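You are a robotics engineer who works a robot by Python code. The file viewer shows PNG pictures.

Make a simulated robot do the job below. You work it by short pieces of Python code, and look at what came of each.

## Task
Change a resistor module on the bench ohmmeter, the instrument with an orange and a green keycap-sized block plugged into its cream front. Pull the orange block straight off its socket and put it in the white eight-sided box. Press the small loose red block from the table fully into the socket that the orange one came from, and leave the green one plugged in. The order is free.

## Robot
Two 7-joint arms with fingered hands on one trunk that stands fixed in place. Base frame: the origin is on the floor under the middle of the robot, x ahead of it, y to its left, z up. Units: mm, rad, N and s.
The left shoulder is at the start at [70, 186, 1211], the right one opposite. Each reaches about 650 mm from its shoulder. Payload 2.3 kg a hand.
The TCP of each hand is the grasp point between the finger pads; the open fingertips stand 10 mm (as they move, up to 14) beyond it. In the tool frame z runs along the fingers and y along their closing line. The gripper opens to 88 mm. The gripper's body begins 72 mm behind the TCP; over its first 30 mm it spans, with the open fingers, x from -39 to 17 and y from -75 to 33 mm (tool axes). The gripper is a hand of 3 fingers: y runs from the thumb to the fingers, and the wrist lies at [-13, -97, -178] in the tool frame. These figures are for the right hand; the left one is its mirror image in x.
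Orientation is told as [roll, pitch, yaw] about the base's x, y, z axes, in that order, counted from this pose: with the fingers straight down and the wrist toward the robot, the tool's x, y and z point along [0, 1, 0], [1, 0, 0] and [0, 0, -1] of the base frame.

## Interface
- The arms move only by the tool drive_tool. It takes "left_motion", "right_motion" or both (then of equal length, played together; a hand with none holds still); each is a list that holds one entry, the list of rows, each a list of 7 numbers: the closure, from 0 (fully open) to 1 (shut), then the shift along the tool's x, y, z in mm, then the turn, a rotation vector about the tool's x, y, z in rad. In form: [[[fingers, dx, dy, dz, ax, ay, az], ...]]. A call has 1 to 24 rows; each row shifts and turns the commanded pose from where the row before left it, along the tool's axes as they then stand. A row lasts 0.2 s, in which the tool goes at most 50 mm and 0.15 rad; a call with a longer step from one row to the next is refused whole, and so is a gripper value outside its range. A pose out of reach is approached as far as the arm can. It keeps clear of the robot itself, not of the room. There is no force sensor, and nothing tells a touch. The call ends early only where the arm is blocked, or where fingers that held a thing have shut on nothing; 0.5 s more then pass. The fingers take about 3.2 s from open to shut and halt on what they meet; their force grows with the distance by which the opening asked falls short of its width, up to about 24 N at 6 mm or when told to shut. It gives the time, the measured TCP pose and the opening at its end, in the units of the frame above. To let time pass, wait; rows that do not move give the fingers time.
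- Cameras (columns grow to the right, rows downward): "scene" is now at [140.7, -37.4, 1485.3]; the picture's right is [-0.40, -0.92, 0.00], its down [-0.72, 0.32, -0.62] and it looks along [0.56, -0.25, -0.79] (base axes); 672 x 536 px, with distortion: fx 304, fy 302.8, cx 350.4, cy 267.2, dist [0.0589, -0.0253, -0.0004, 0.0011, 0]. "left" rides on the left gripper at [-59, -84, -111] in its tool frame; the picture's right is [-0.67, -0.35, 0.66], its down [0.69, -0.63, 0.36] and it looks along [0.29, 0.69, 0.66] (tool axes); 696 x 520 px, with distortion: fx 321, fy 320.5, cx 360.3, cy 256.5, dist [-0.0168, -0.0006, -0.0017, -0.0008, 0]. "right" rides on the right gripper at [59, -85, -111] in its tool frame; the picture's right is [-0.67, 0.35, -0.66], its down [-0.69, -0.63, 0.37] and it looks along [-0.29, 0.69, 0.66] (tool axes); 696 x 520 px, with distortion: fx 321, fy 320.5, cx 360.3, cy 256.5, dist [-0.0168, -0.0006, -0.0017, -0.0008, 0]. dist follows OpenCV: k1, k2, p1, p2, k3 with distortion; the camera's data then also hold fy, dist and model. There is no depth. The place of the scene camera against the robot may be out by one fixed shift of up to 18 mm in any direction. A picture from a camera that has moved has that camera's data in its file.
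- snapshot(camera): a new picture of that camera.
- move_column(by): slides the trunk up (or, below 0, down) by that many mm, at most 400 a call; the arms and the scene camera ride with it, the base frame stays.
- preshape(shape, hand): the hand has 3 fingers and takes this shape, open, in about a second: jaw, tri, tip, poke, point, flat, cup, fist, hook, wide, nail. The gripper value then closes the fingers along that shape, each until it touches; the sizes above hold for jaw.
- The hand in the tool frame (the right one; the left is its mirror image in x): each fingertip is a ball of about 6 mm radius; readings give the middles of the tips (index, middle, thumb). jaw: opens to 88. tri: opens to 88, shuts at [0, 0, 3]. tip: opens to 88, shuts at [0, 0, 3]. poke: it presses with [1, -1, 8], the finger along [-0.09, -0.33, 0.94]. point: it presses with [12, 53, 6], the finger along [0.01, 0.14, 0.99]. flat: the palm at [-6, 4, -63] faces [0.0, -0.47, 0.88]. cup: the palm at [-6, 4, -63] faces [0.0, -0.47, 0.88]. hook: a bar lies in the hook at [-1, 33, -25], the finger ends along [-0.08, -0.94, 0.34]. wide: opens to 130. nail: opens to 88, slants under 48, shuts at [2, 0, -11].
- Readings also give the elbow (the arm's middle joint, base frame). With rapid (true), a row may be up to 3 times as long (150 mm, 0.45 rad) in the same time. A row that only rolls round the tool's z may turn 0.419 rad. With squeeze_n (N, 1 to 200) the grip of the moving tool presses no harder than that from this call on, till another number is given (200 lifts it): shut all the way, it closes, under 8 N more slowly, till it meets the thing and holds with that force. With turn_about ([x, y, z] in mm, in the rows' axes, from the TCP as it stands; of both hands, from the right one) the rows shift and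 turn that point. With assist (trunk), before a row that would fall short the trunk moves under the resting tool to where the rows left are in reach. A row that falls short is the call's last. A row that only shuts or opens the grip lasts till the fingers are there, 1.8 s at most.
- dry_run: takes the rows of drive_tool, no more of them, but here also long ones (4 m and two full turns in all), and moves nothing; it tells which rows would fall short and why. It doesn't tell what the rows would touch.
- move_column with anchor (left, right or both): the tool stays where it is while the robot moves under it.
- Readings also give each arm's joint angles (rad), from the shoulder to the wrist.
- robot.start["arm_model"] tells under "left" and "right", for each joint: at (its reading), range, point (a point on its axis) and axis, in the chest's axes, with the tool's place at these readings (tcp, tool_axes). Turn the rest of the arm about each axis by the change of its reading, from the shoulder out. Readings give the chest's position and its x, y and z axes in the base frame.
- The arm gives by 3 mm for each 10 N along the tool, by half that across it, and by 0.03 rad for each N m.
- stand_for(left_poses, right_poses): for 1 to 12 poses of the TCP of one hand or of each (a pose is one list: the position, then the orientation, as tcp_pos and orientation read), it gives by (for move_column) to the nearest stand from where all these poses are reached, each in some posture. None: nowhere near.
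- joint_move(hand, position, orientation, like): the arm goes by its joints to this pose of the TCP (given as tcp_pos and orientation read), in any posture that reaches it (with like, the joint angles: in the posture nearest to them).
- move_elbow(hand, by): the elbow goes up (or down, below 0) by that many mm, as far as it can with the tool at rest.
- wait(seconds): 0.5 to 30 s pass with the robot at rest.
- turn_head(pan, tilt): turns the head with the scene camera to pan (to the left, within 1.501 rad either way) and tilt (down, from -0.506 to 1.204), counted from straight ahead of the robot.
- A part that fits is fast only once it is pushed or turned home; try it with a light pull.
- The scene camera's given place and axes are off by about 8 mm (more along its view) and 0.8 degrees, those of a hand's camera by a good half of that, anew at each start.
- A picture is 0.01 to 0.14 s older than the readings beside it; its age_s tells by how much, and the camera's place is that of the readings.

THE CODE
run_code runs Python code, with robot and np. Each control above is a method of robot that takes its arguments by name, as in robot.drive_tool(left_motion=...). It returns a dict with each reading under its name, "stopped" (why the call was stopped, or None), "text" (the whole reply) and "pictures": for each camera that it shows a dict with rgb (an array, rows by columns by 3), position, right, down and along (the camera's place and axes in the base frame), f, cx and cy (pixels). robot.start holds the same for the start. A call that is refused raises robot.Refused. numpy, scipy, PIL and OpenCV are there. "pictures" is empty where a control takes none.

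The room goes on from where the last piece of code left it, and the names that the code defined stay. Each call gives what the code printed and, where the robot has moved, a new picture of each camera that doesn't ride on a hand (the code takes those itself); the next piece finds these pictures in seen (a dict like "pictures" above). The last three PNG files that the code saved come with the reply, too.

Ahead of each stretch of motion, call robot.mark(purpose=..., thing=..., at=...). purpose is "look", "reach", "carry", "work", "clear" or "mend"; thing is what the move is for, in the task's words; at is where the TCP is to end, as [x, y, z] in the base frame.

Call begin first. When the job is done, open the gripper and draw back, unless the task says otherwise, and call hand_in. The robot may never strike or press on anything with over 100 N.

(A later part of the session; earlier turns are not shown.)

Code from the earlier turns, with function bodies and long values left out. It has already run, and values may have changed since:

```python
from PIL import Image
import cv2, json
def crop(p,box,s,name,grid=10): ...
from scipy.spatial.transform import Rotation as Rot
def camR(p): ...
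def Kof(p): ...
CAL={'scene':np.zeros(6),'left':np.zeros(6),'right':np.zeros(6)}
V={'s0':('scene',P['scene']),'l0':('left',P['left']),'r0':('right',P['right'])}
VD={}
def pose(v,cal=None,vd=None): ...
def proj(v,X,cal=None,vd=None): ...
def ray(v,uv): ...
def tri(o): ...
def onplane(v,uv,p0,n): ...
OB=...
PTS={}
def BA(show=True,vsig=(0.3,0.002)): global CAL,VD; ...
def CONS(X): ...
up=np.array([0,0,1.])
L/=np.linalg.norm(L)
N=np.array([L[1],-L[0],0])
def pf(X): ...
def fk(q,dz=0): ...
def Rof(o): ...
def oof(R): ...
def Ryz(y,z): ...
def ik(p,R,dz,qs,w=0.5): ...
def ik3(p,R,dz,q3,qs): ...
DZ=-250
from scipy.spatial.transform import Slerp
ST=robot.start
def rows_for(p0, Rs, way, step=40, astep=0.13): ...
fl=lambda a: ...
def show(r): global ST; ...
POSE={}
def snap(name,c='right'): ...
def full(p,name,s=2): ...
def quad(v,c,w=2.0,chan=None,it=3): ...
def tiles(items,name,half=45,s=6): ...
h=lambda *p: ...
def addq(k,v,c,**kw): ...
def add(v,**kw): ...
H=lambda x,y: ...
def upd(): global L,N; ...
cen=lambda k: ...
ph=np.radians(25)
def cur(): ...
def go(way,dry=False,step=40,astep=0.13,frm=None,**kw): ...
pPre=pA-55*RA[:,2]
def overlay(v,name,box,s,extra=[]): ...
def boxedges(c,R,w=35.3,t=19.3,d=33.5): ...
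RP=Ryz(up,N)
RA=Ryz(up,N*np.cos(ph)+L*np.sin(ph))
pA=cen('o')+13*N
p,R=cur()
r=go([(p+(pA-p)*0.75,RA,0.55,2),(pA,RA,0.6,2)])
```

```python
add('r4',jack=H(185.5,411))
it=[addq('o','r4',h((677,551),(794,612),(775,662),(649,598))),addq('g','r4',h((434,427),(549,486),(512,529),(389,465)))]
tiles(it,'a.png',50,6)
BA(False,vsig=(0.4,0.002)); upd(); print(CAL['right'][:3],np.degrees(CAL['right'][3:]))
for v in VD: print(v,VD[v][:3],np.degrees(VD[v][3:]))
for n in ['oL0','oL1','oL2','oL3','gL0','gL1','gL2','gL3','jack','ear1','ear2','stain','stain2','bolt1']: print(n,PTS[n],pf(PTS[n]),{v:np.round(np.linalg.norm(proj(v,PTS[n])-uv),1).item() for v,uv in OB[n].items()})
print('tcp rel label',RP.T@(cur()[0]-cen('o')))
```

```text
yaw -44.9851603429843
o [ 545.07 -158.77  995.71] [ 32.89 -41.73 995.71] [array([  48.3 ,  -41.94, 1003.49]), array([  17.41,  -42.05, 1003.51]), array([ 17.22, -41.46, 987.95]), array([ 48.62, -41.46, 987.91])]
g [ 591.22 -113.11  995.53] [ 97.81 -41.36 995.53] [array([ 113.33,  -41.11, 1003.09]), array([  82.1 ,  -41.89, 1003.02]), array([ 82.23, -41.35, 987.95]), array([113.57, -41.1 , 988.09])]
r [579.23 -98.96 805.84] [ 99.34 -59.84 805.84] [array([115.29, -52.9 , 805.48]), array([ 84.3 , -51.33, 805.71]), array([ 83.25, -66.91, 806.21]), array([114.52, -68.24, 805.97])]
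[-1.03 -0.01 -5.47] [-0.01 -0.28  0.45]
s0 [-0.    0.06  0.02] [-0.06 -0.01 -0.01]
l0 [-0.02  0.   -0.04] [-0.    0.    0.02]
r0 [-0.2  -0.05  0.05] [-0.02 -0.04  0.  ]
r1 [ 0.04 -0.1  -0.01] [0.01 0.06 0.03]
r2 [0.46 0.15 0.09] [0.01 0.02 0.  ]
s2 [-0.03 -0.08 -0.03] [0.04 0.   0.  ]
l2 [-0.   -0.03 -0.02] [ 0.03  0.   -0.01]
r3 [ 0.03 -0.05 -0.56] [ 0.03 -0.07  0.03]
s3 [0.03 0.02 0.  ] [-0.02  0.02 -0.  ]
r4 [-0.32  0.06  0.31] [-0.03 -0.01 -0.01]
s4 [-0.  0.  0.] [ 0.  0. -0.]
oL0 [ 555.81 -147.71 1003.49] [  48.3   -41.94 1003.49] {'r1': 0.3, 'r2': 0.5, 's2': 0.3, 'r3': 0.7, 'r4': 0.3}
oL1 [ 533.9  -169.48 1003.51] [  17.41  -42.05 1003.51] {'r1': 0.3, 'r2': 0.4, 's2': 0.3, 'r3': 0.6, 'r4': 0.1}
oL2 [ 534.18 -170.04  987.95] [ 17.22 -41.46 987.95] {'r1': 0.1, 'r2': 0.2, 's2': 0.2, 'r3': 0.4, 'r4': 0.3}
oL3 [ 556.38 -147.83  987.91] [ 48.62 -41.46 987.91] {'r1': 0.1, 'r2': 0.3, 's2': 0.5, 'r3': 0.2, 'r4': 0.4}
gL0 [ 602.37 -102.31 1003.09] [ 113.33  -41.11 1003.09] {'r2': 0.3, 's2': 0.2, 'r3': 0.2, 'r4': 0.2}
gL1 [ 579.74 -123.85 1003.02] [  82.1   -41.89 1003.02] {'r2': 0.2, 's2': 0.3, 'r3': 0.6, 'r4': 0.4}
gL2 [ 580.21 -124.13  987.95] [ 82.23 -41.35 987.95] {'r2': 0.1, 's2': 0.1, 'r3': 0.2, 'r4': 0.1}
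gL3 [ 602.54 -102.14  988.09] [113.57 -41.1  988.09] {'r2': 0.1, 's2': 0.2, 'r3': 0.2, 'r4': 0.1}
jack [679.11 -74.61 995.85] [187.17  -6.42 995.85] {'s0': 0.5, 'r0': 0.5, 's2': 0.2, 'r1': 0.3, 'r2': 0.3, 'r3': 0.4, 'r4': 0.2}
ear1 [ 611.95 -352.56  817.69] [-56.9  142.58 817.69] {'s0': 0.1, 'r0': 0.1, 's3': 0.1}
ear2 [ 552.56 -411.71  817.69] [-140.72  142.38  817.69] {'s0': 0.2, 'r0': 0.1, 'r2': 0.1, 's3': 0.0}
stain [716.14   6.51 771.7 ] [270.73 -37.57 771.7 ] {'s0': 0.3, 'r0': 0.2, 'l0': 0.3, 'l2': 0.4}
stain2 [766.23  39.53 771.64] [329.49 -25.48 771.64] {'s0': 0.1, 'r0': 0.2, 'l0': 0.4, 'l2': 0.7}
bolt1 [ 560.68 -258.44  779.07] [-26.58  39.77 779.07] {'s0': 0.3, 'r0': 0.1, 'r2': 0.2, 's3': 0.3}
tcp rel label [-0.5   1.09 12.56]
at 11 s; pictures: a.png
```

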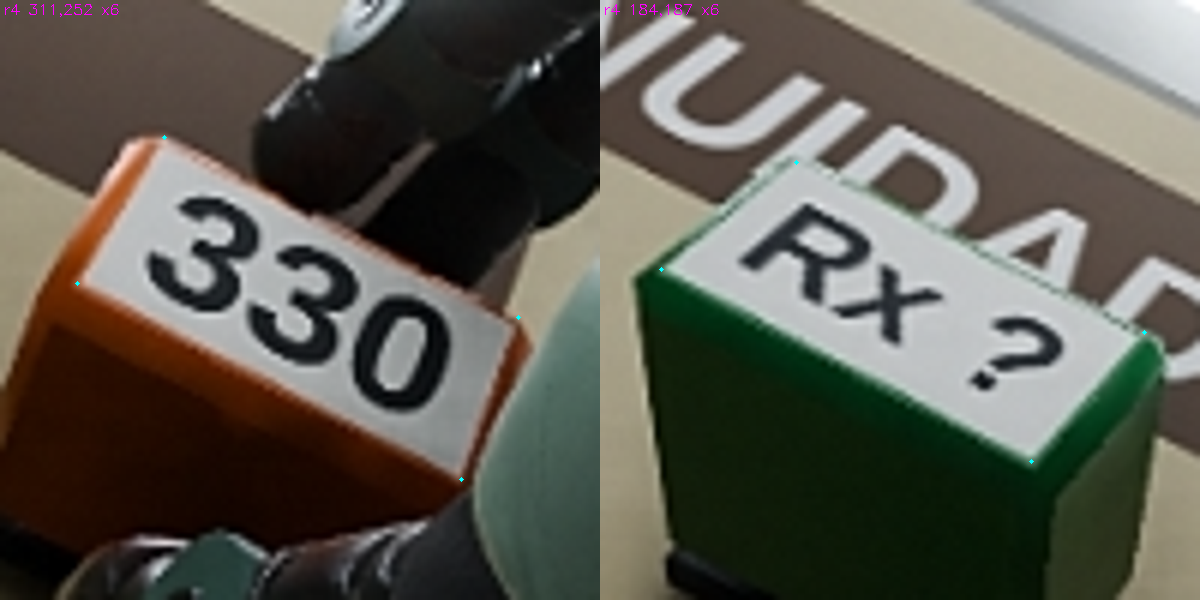

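```python
for v in('r1','r2','r3','r4'):
    addq('o',v,[OB[f'oL{i}'][v] for i in range(4)],chan=2)
BA(False,vsig=(0.4,0.002)); upd()
CMD=[np.array([553.3,-168.0,997.1]),cur()[1]]
def mv(way,**kw):
    r=go(way,frm=(CMD[0],CMD[1]),**kw)
    if r is not None: CMD[0]=np.array(way[-1][0],float);CMD[1]=way[-1][1]
    return r
pG=CMD[0]+[0.4,0,-1.3]
robot.mark(purpose='reach',thing='orange block',at=fl(pG))
r=mv([(pG,CMD[1],0.65,1),(pG,CMD[1],1.0,1)])
snap('r5'); overlay('r5','b.png',(240,200,440,390),5,boxedges(cen('o'),RP))
mv([(pG-45*N,CMD[1],1,8)],dry=True)
```

```text
yaw -44.98346187191824
o [ 545.1  -158.78  995.73] [ 32.89 -41.71 995.73] [array([  48.32,  -41.8 , 1003.42]), array([  17.4 ,  -42.09, 1003.57]), array([ 17.23, -41.47, 988.  ]), array([ 48.6 , -41.47, 987.95])]
g [ 591.2  -113.1   995.56] [ 97.79 -41.39 995.56] [array([ 113.31,  -41.13, 1003.11]), array([  82.09,  -41.92, 1003.04]), array([ 82.21, -41.38, 987.97]), array([113.55, -41.13, 988.11])]
r [579.25 -98.97 805.86] [ 99.34 -59.83 805.86] [array([115.29, -52.89, 805.5 ]), array([ 84.3 , -51.32, 805.73]), array([ 83.25, -66.9 , 806.23]), array([114.52, -68.23, 805.98])]
2 rows: every row is in reach
t 13.3 stopped None pos [554.9, -167.4, 996.0] pf [ 33.72 -28.68 996.  ] ori [2.361, -1.569, -2.705] w 15.7 
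 q [1.845, 0.471, 0.92, 1.724, -0.426, 1.813, -1.066] elbow [274.6, -274.3, 1003.9] chest [5.6, 0.4, 961.0] tips [[4.0, 13.2, 3.3], [-9.4, 14.2, 3.5], [0.2, -12.5, 1.2]]
 target [ 553.7 -168.   995.8] rot err deg [-0.05 -0.04  0.11]
8 rows: every row is in reach
at 13 s; pictures: scene, b.png
```

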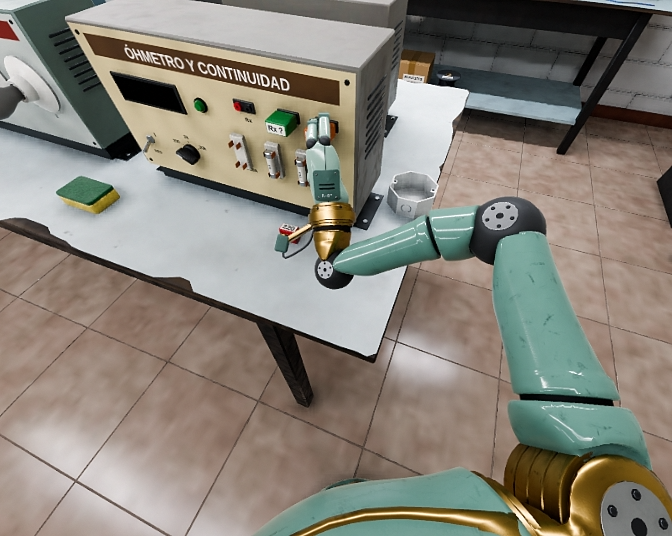

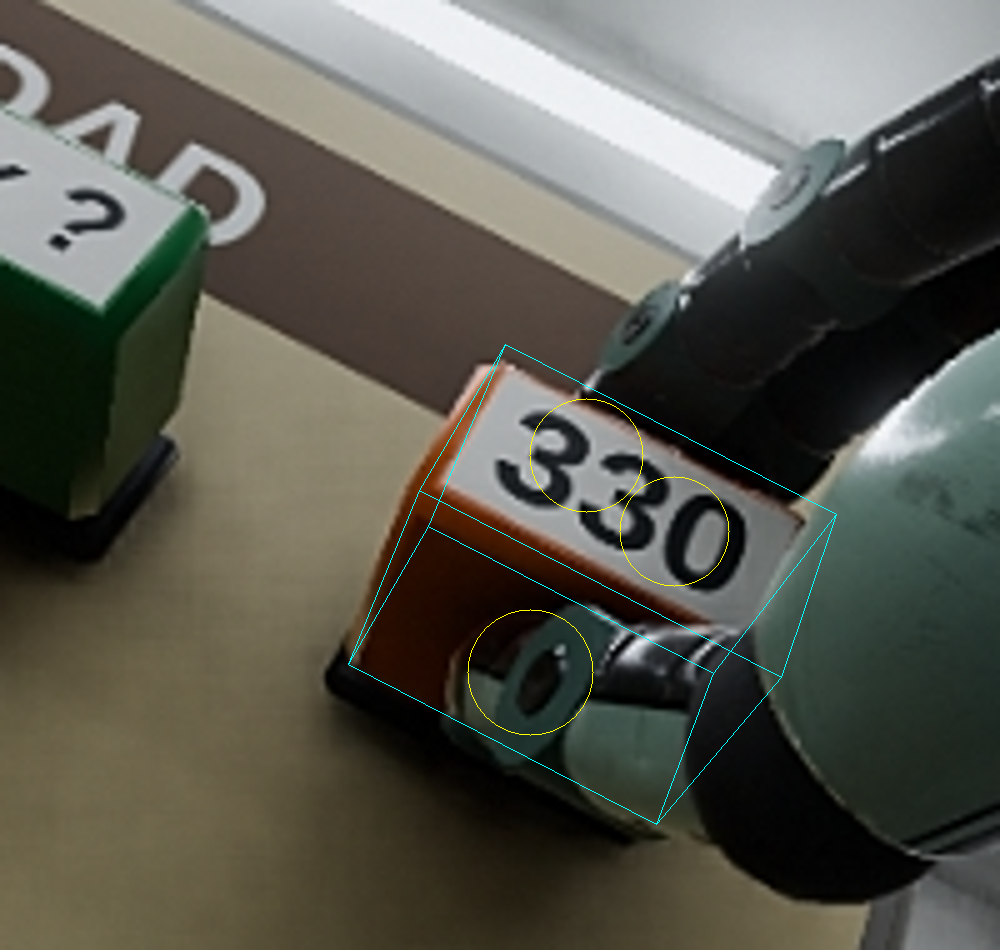

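```python
pO=pG-42*N
robot.mark(purpose='work',thing='orange block',at=fl(pO))
r=mv([(pG-16*N,CMD[1],1,4),(pO,CMD[1],1,3)])
full(snap('r6'),'a.png'); snap('s6','scene'); overlay('r6','b.png',(240,200,440,390),5)
crop(V['s6'][1],(275,100,365,180),9,'c.png')
```

```text
7 rows: every row is in reach
t 15.2 stopped None pos [525.2, -137.6, 993.7] pf [ 33.8  -70.75 993.7 ] ori [1.791, -1.569, -2.135] w 15.5 
 q [1.854, 0.407, 0.939, 1.857, -0.403, 1.974, -1.154] elbow [282.2, -260.2, 1008.3] chest [5.4, 0.5, 961.0] tips [[4.0, 13.2, 3.3], [-8.8, 12.5, 3.3], [0.5, -12.9, 2.0]]
 target [ 523.99 -138.31  995.8 ] rot err deg [-0.   -0.01  0.11]
at 15 s; pictures: scene, a.png, b.png, c.png
```

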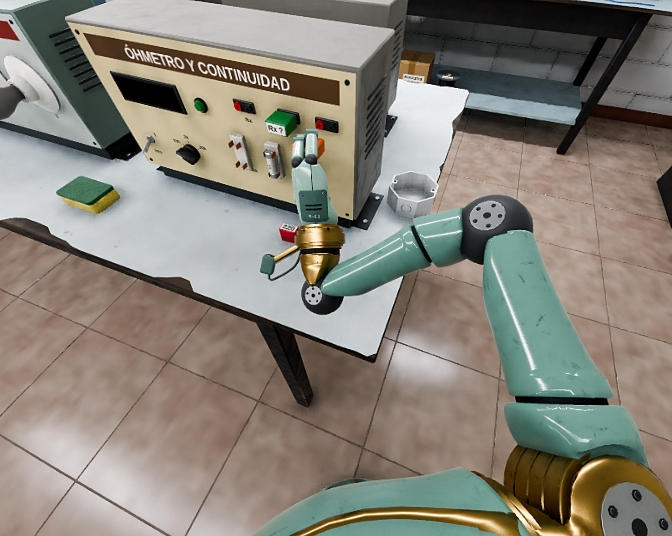

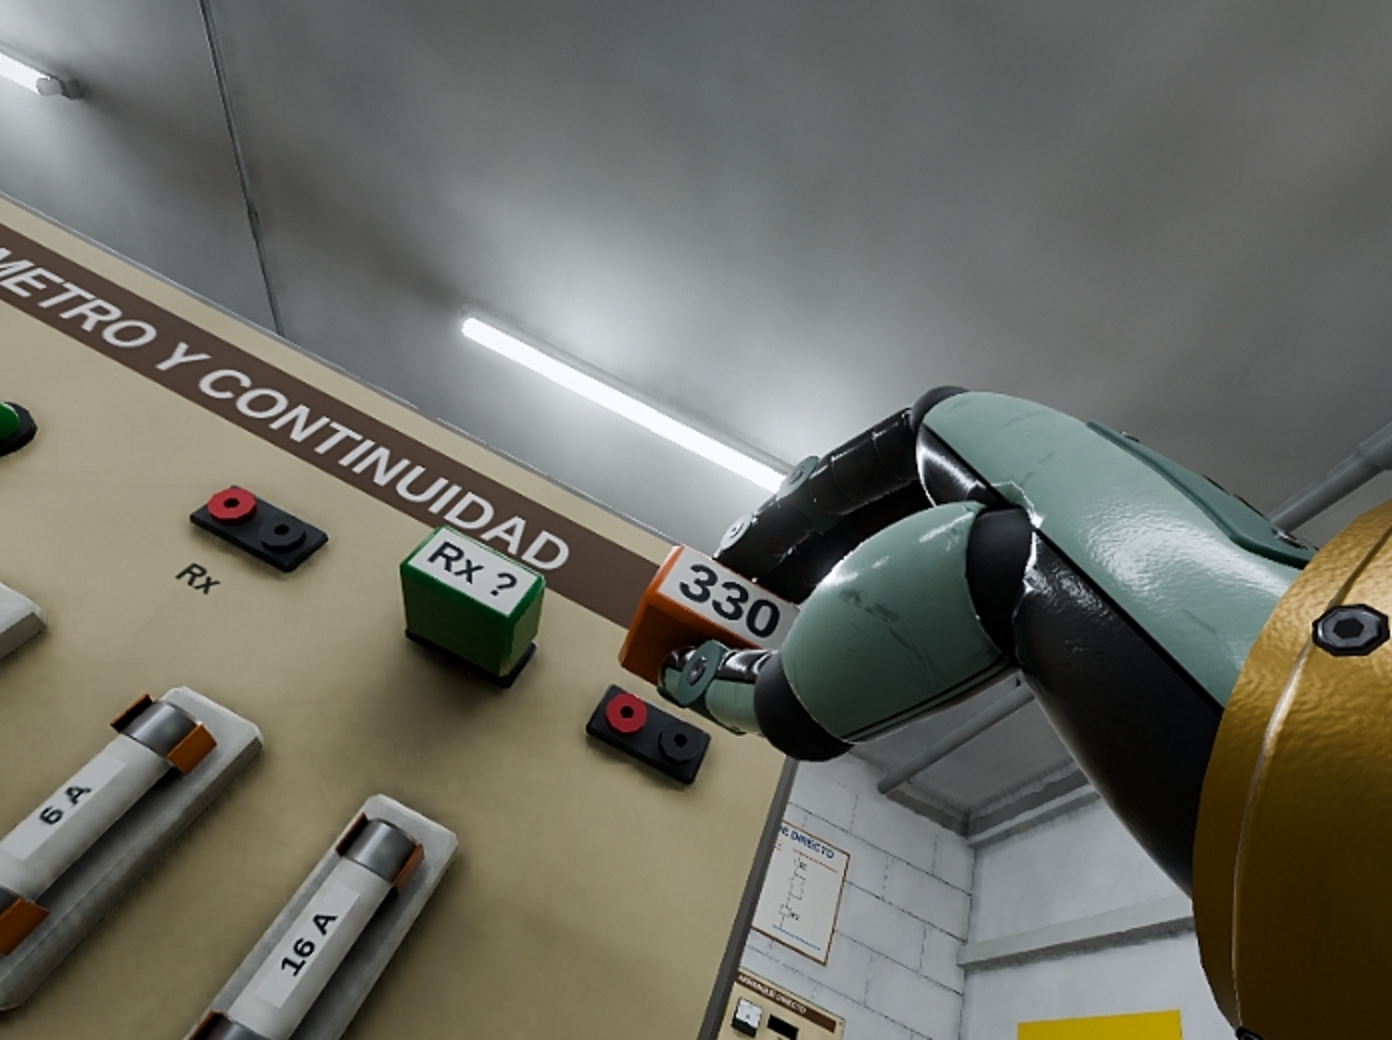

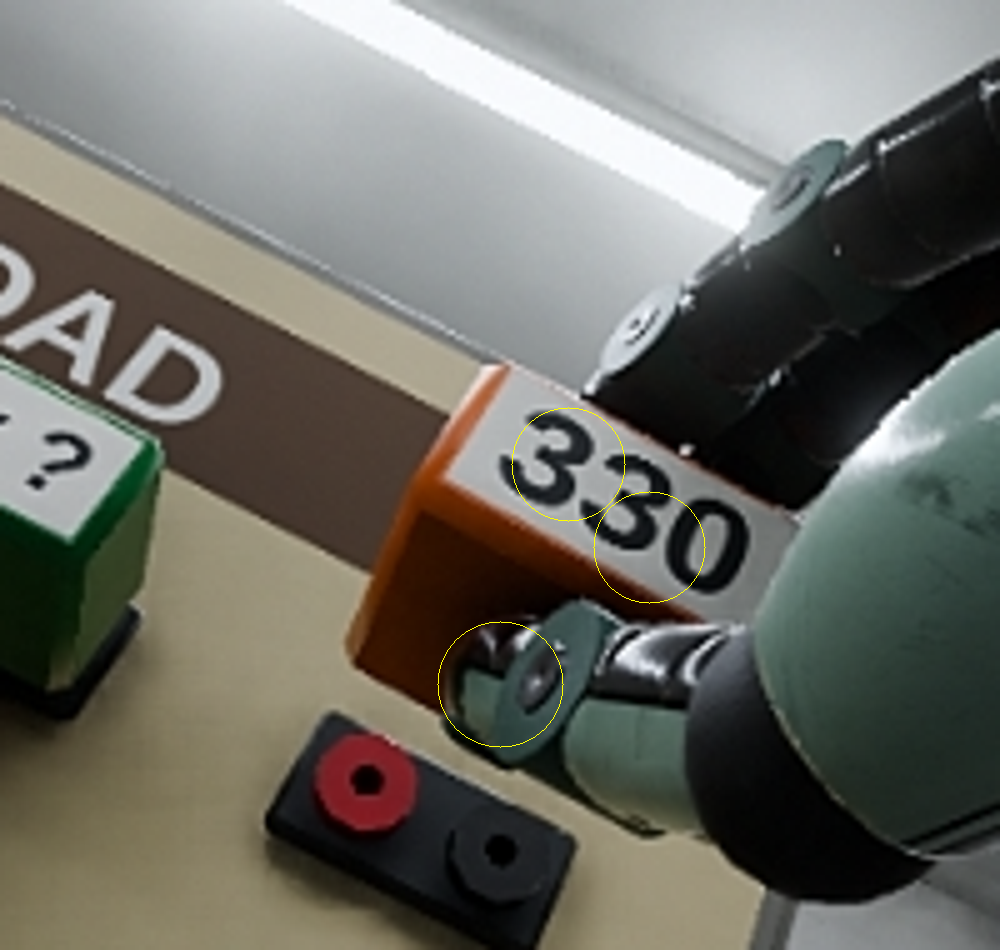

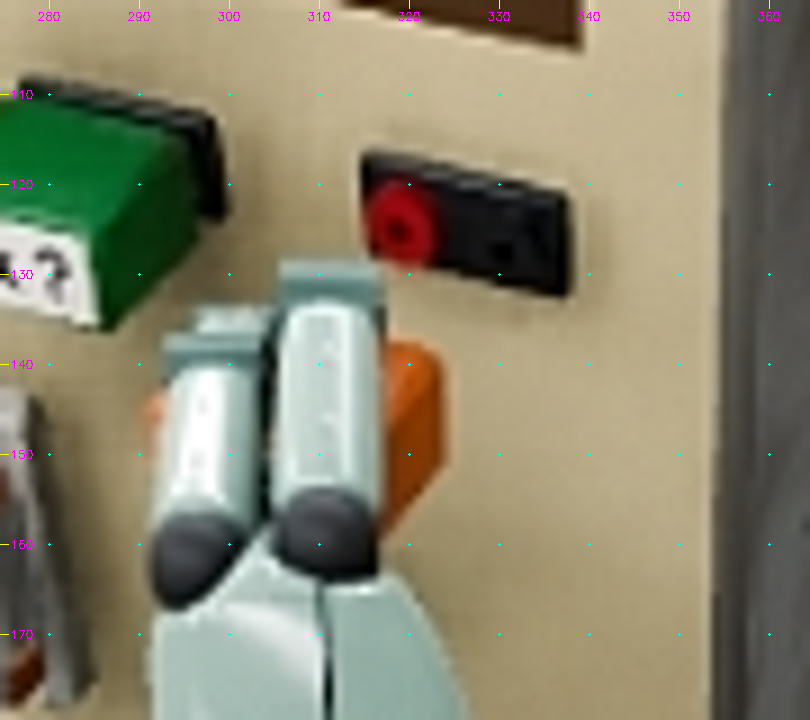

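```python
for v in('r3','r4','r5','r6'):
    p,R=POSE[v]; print(v,R.T@(V[v][1]['position']-p),np.degrees(Rot.from_matrix(R.T@camR(V[v][1])).as_rotvec()))
print(robot.snapshot(camera='right')['text'])
add('r6',jack=H(231,504),jR=(240+367/5-.5,200+780/5-.5),jB=(240+500/5-.5,200+850.5/5-.5))
add('s6',jR=(318.9,125.1),jB=(330.2,127.3))
addq('g','r6',h((444,528),(535,575),(507,615),(411,563)))
addq('g','s6',[OB[f'gL{i}']['s2'] for i in range(4)],w=1.2)
BA(False,vsig=(0.6,0.002)); upd()
for n in('jR','jB'): print(n,pf(PTS[n]))
from scipy.interpolate import CubicSpline
def flow(pts,Rs,gs,n):
    # smooth way through pts; Rs: [(s,R)], gs: [(s,grip)]
    pts=np.array(pts,float); d=np.r_[0,np.cumsum(np.linalg.norm(np.diff(pts,axis=0),axis=1))]; d/=d[-1]
    cs=CubicSpline(d,pts,bc_type='natural'); sl=Slerp([a for a,_ in Rs],Rot.from_matrix([b for _,b in Rs]))
    w=np.ones(n); w[0]=w[-1]=0.5; ss=np.clip(np.cumsum(w)/w.sum(),0,1)
    return [(cs(s),sl(s).as_matrix(),float(np.interp(s,*zip(*gs))),1) for s in ss]
def W(l,n,z): X=PTS['scrTR']+l*L+n*N; X[2]=z; return X
def sim(way):
    q=np.array(ST['right_joint angles'])
    for p,R,g,_ in way:
        q,e=ik(p-[5,0,0],R,DZ,q,w=2); print('pf',pf(p).round(),'wr',pf(p+R@[-13,-97,-178]).round(),'cam',pf(p+R@[59,-85,-111]).round(),q,round(e,1),fk(q,DZ)[2][3].round())
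RC0=Ryz(N,-up*np.cos(ph)+L*np.sin(ph))
RB=Rot.from_rotvec(-np.radians(10)*L).as_matrix()@RC0
print(RB[:,2]@N)
blk=RA.T@(17*N-13*N)  # block middle in the tool frame
box=(PTS['ear1']+PTS['ear2'])/2; print(box,pf(box))
pB=box-RB@blk; pB[2]=865
way=flow([CMD[0],W(-60,-58,985),W(-108,30,940),pB],[(0,CMD[1]),(1,RB)],[(0,1),(1,1)],15)
sim(way); mv(way+[(pB-[0,0,68],RB,1,4)],dry=True)
```

```text
r3 [  57.6   -84.24 -110.71] [-41.56  46.82 130.87]
r4 [  58.56  -84.67 -112.29] [-41.5   46.89 130.85]
r5 [  59.19  -85.43 -111.22] [-41.6   46.83 130.81]
r6 [  58.29  -84.56 -112.96] [-41.47  46.9  130.71]
taken
yaw -44.99010396497976
o [ 545.15 -158.96  995.28] [ 32.96 -41.66 995.28] [array([  48.43,  -41.76, 1002.98]), array([  17.45,  -42.05, 1003.14]), array([ 17.28, -41.42, 987.53]), array([ 48.71, -41.42, 987.48])]
g [ 591.33 -113.16  995.12] [ 98.   -41.39 995.12] [array([ 113.45,  -41.35, 1002.73]), array([  82.18,  -42.09, 1002.67]), array([ 82.43, -41.28, 987.42]), array([113.95, -40.85, 987.65])]
r [579.48 -99.05 804.98] [ 99.61 -59.75 804.98] [array([115.61, -52.79, 804.6 ]), array([ 84.51, -51.23, 804.88]), array([ 83.46, -66.83, 805.36]), array([114.84, -68.14, 805.06])]
jR [ 42.74  -6.6  994.97]
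jB [ 23.78  -6.17 995.06]
0.15737869562426274
[ 582.41 -382.53  817.11] [-98.8  142.74 817.11]
pf [ 19. -71. 995.] wr [ -68. -232.  906.] cam [  26. -201.  917.] [ 1.88  0.46  0.95  1.95 -0.37  1.99 -1.16] 0.0 [ 276. -270. 1012.]
pf [ -6. -71. 994.] wr [ -94. -239.  921.] cam [  -0. -208.  928.] [ 1.91  0.57  0.99  2.11 -0.31  2.01 -1.17] 0.0 [ 264. -292. 1017.]
pf [-31. -68. 991.] wr [-118. -243.  936.] cam [ -24. -211.  940.] [ 1.95  0.68  1.02  2.25 -0.24  2.   -1.17] 0.0 [ 250. -314. 1020.]
pf [-52. -62. 987.] wr [-140. -241.  949.] cam [ -46. -209.  950.] [ 1.98  0.8   1.05  2.35 -0.16  1.96 -1.16] 0.0 [ 232. -335. 1020.]
pf [-71. -50. 981.] wr [-158. -232.  961.] cam [ -64. -200.  959.] [ 2.01  0.93  1.08  2.4  -0.07  1.87 -1.16] 0.0 [ 212. -355. 1017.]
pf [-85. -33. 973.] wr [-172. -217.  971.] cam [ -79. -185.  966.] [ 2.04  1.05  1.1   2.4   0.01  1.74 -1.16] 0.0 [ 191. -373. 1011.]
pf [-96. -13. 963.] wr [-183. -196.  979.] cam [ -90. -164.  971.] [ 2.07  1.15  1.11  2.36  0.1   1.6  -1.18] 0.0 [ 172. -385. 1005.]
pf [-104.    9.  951.] wr [-191. -171.  986.] cam [ -97. -141.  974.] [ 2.08  1.22  1.13  2.27  0.19  1.45 -1.2 ] 0.0 [ 160. -392. 1000.]
pf [-108.   32.  939.] wr [-195. -144.  992.] cam [-102. -115.  977.] [ 2.08  1.25  1.13  2.16  0.3   1.31 -1.24] 0.0 [ 154. -395.  997.]
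pf [-110.   53.  926.] wr [-197. -116.  996.] cam [-104.  -89.  979.] [ 2.08  1.25  1.14  2.03  0.41  1.18 -1.29] 0.0 [ 154. -395.  997.]
pf [-110.   74.  913.] wr [-197.  -88.  999.] cam [-104.  -62.  979.] [ 2.07  1.22  1.14  1.88  0.54  1.06 -1.35] 0.0 [ 160. -392.  999.]
pf [-108.   94.  900.] wr [-195.  -59. 1002.] cam [-102.  -35.  979.] [ 2.04  1.17  1.14  1.7   0.69  0.95 -1.44] 0.0 [ 170. -387. 1001.]
pf [-105.  113.  886.] wr [-192.  -28. 1003.] cam [-98.  -7. 978.] [ 2.    1.1   1.14  1.49  0.88  0.85 -1.57] 0.0 [ 185. -378. 1003.]
pf [-101.  133.  872.] wr [-188.    3. 1002.] cam [-94.  22. 975.] [ 1.93  1.    1.17  1.24  1.12  0.78 -1.77] 0.0 [ 204. -366. 1002.]
pf [-99. 142. 865.] wr [-186.   19. 1002.] cam [-92.  37. 974.] [ 1.88  0.94  1.2   1.08  1.26  0.76 -1.91] 0.0 [ 217. -356. 1000.]
19 rows: every row is in reach
at 15 s; pictures: scene
```

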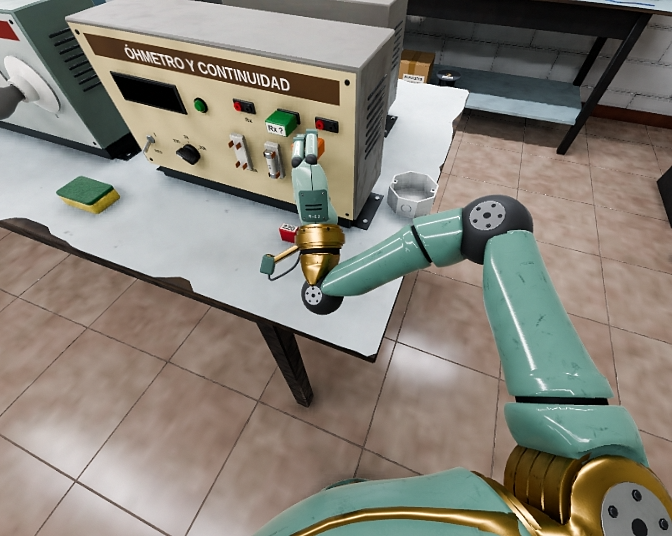

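```python
robot.mark(purpose='carry',thing='orange block',at=fl(pB-[0,0,66]))
r=mv(way)
full(snap('r7'),'a.png'); snap('s7','scene'); crop(V['s7'][1],(360,110,480,230),8,'c.png')
```

```text
15 rows: every row is in reach
t 19.3 stopped None pos [582.3, -379.2, 861.5] pf [-96.53 140.31 861.5 ] ori [0.436, -0.177, -0.779] w 15.4 
 q [1.929, 0.93, 1.107, 1.108, 1.272, 0.726, -1.857] elbow [216.3, -354.7, 1007.8] chest [5.2, -2.1, 961.7] tips [[4.0, 13.2, 3.3], [-8.8, 12.5, 3.3], [-1.6, -12.7, 1.9]]
 target [ 581.92 -382.04  865.  ] rot err deg [-0.11 -0.09  0.35]
at 19 s; pictures: scene, a.png, c.png
```

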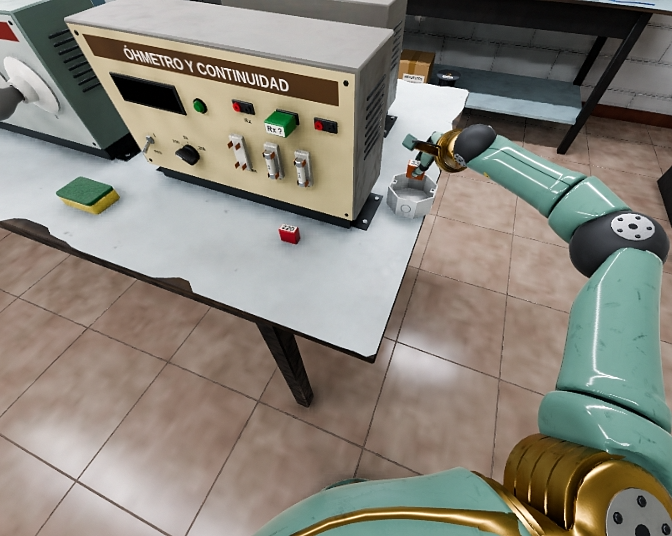

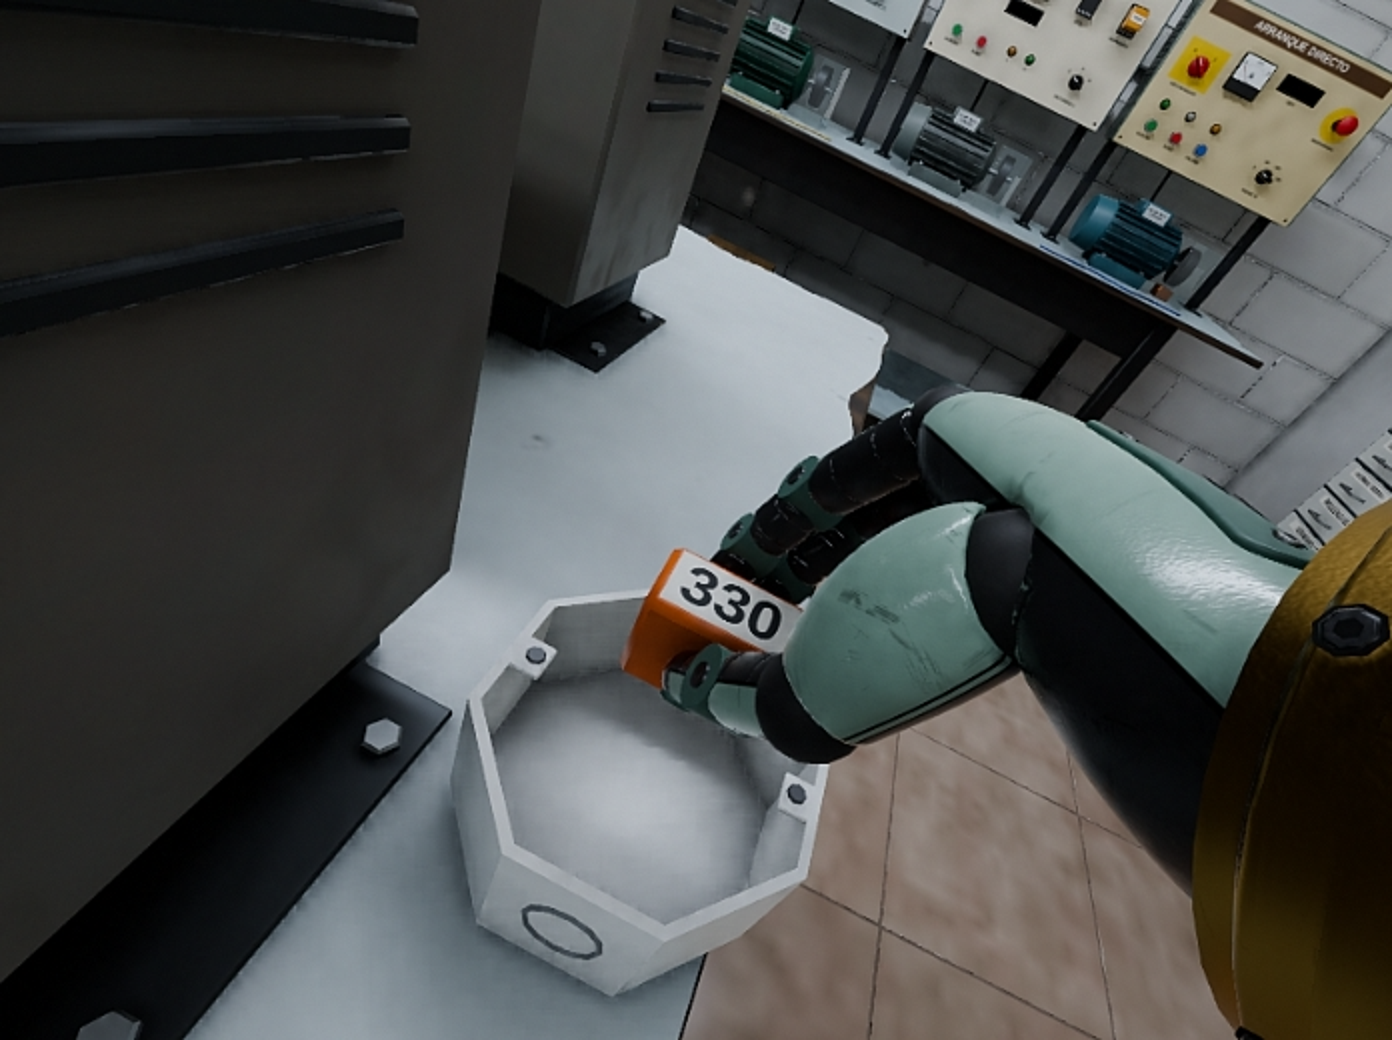

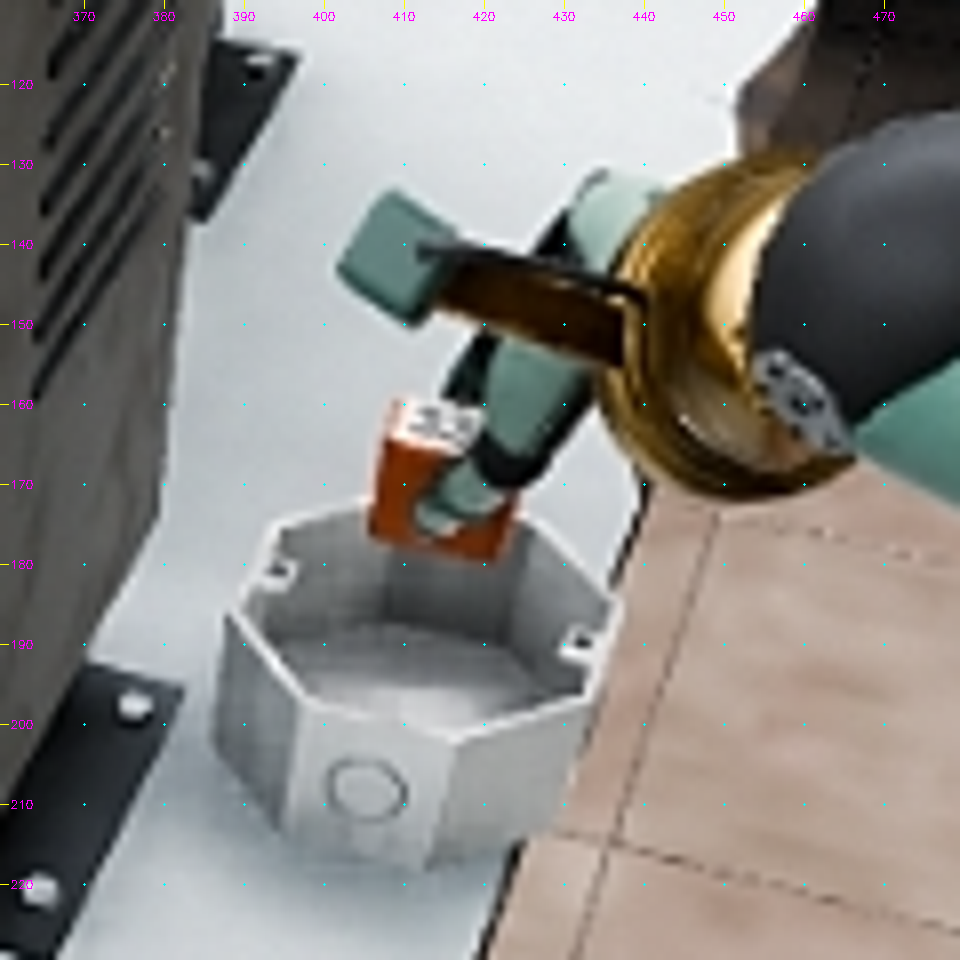

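```python
add('r7',ear1=H(536,656),ear2=H(796,794),bolt2=H(382,735),bxT=H(664,940),bxB=H(614,995))
add('s7',ear1=(394.3,180.6),ear2=(432.3,189.5),bolt2=(376.3,197.2),bxT=(416.3,202.5),bxB=(413.4,218.5))
BA(False,vsig=(0.6,0.002)); upd(); print(CAL['right'][:3],np.degrees(CAL['right'][3:]),VD['r7'])
for n in('ear1','ear2','bxT','bxB','stain','bolt2'): print(n,PTS[n],pf(PTS[n]),{v:np.round(np.linalg.norm(proj(v,PTS[n])-uv),1).item() for v,uv in OB[n].items()})
def intool(v,uv,x):
    p,R=POSE[v]; return R.T@(onplane(v,uv,p+R[:,0]*x,R[:,0])-p)
print('thumb at 35 open: disc',intool('r4',H(679,712),8),'back',intool('r4',H(730,780),0),'mcp',intool('r4',H(810,783),0),'index pip',intool('r4',H(803,456),13),'dip',intool('r4',H(746,506),12))
print('thumb holding: disc',intool('r7',H(701,674),8),'back',intool('r7',H(750,737),0),'mcp',intool('r7',H(815,763),0))
```

```text
yaw -44.97600426472382
o [ 545.29 -157.07  995.24] [ 32.99 -41.72 995.24] [array([  48.46,  -41.8 , 1002.95]), array([  17.46,  -42.1 , 1003.11]), array([ 17.29, -41.49, 987.49]), array([ 48.74, -41.47, 987.43])]
g [ 591.48 -111.24  995.07] [ 98.06 -41.43 995.07] [array([ 113.51,  -41.37, 1002.69]), array([  82.23,  -42.12, 1002.63]), array([ 82.47, -41.32, 987.37]), array([114.01, -40.89, 987.6 ])]
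r [579.56 -97.02 804.75] [ 99.69 -59.91 804.75] [array([115.71, -52.93, 804.35]), array([ 84.58, -51.39, 804.65]), array([ 83.53, -67.01, 805.15]), array([114.94, -68.31, 804.84])]
[-1.98 -0.93 -6.59] [-0.01 -0.29  0.46] [ 0.05 -0.21 -0.04  0.    0.    0.  ]
ear1 [ 612.48 -351.07  816.46] [-56.76 142.94 816.46] {'s0': 0.1, 'r0': 0.1, 's3': 0.2, 'r7': 0.1, 's7': 0.1}
ear2 [ 553.09 -410.69  816.46] [-140.91  143.06  816.46] {'s0': 0.2, 'r0': 0.2, 'r2': 0.1, 's3': 0.1, 'r7': 0.1, 's7': 0.1}
bxT [ 533.5  -360.92  813.77] [-119.55   94.03  813.77] {'r7': 0.1, 's7': 0.3}
bxB [ 533.01 -361.26  768.39] [-120.14   93.93  768.39] {'r7': 0.1, 's7': 0.4}
stain [716.75   8.6  770.75] [271.38 -37.51 770.75] {'s0': 0.3, 'r0': 0.2, 'l0': 0.3, 'l2': 0.5}
bolt2 [ 618.45 -313.42  778.03] [-25.91 120.56 778.03] {'s0': 0.1, 'r0': 0.1, 'r2': 0.4, 's3': 0.0, 'r7': 0.2, 's7': 0.1}
thumb at 35 open: disc [  8.   -31.66 -15.08] back [ -0.  -42.2 -27.1] mcp [ -0.   -44.67 -46.37] index pip [ 13.    39.17 -26.59] dip [12.   31.31 -7.98]
thumb holding: disc [  8.   -23.2  -16.08] back [ -0.   -33.95 -27.52] mcp [  0.   -41.28 -45.39]
at 19 s; pictures: none, as the robot has not moved
```

```python
box=(PTS['ear1']+PTS['ear2'])/2
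RC0=Ryz(N,-up*np.cos(ph)+L*np.sin(ph))
RB2=Rot.from_rotvec(-np.radians(3)*L).as_matrix()@RC0
pD=box+5*L-1*N; pD[2]=795.5
CMD[0],CMD[1]=cur()
r=mv([(pD+[0,0,38],RB2,1,2),(pD+[0,0,8],RB2,1,2),(pD,RB2,1,2)])
full(snap('r8'),'a.png'); snap('s8','scene'); crop(V['s8'][1],(360,130,480,230),8,'c.png')
```

```text
6 rows: every row is in reach
t 21.4 stopped None pos [589.3, -379.4, 796.3] pf [-93.18 146.57 796.3 ] ori [0.436, -0.052, -0.785] w 15.4 
 q [1.726, 0.833, 1.143, 0.869, 1.499, 0.644, -2.026] elbow [241.0, -341.8, 977.6] chest [5.3, -2.1, 961.7] tips [[4.0, 13.2, 3.3], [-8.8, 12.5, 3.3], [-1.6, -12.7, 1.9]]
 target [ 585.61 -376.64  795.5 ] rot err deg [ 0.    0.03 -0.  ]
at 21 s; pictures: scene, a.png, c.png
```

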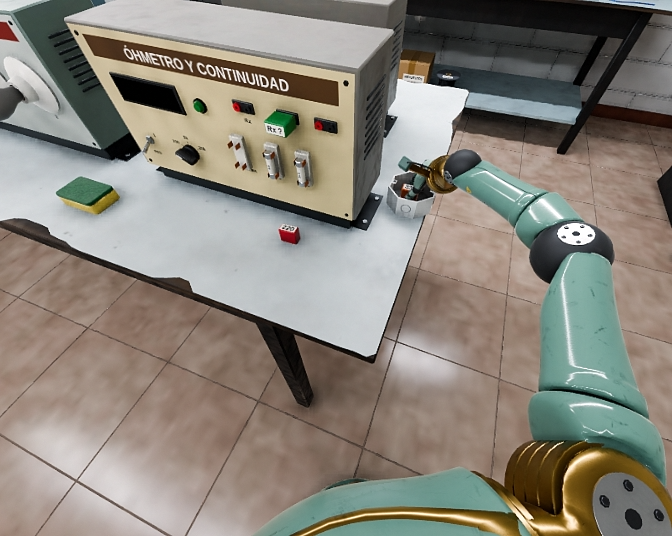

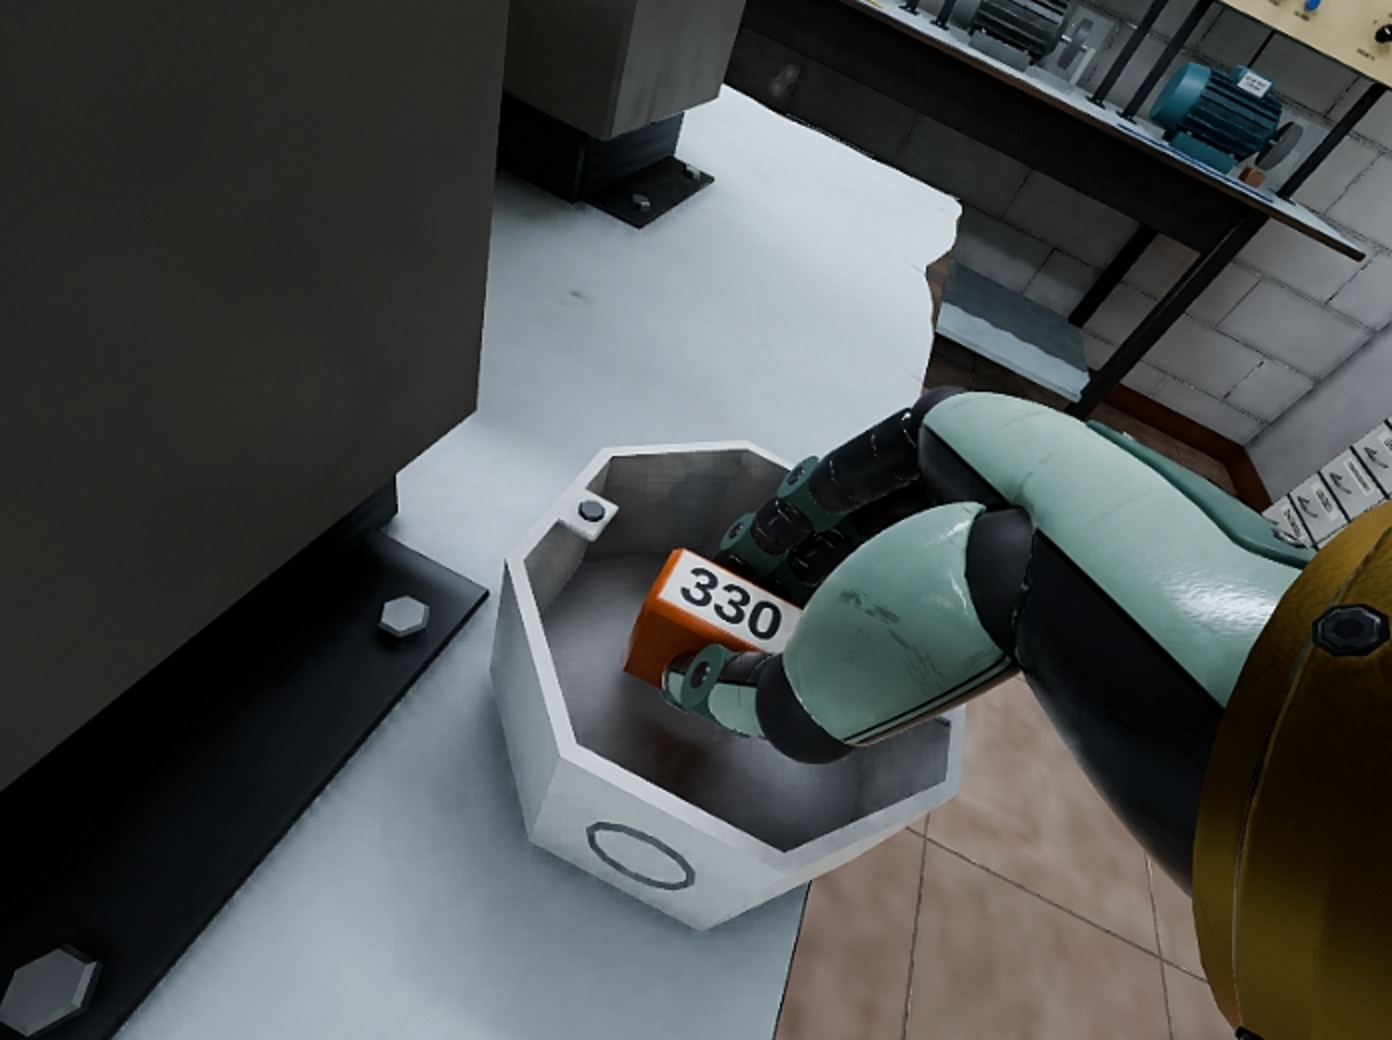

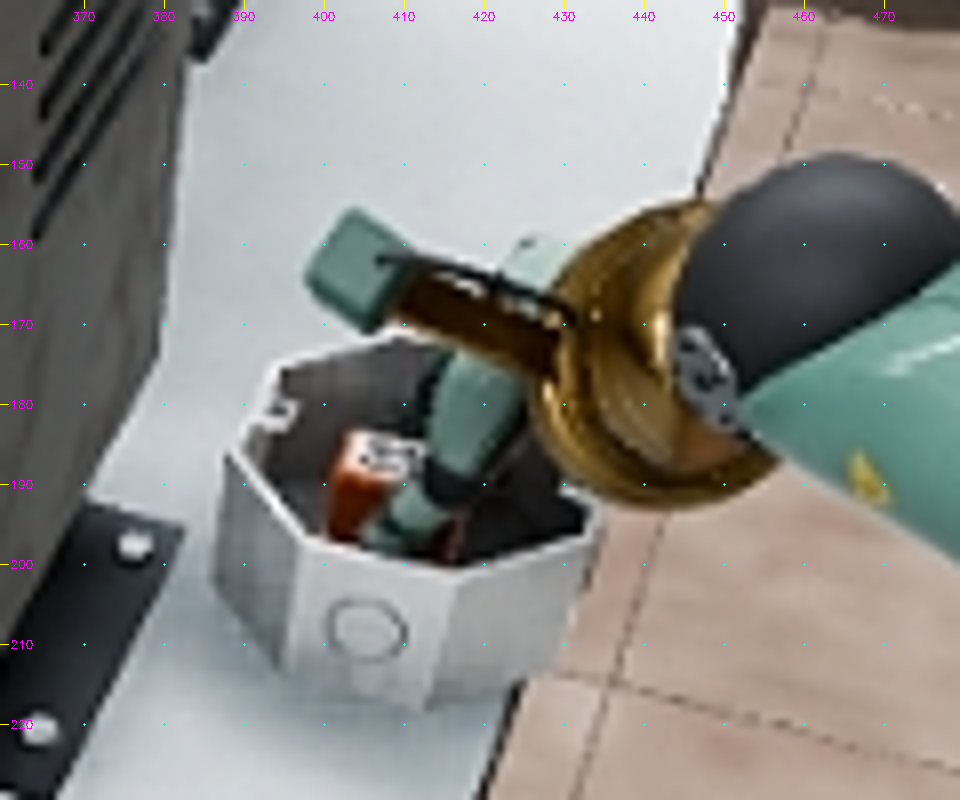

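```python
CMD[0]=cur()[0]
p1=CMD[0]-4*N-[0,0,1.5]
r=mv([(p1,RB2,1,1),(p1,RB2,0.68,1)])
full(snap('r9'),'a.png')
```

```text
2 rows: every row is in reach
t 22.7 stopped None pos [585.1, -375.3, 796.2] pf [-93.25 140.7  796.2 ] ori [0.436, -0.052, -0.785] w 28.8 
 q [1.745, 0.853, 1.124, 0.932, 1.456, 0.644, -1.963] elbow [234.3, -349.5, 980.9] chest [5.3, -2.1, 961.7] tips [[4.0, 19.2, 2.2], [-9.9, 19.1, 3.7], [-0.8, -20.2, 2.0]]
 target [ 586.47 -376.57  794.8 ] rot err deg [ 0.    0.03 -0.  ]
at 23 s; pictures: scene, a.png
```

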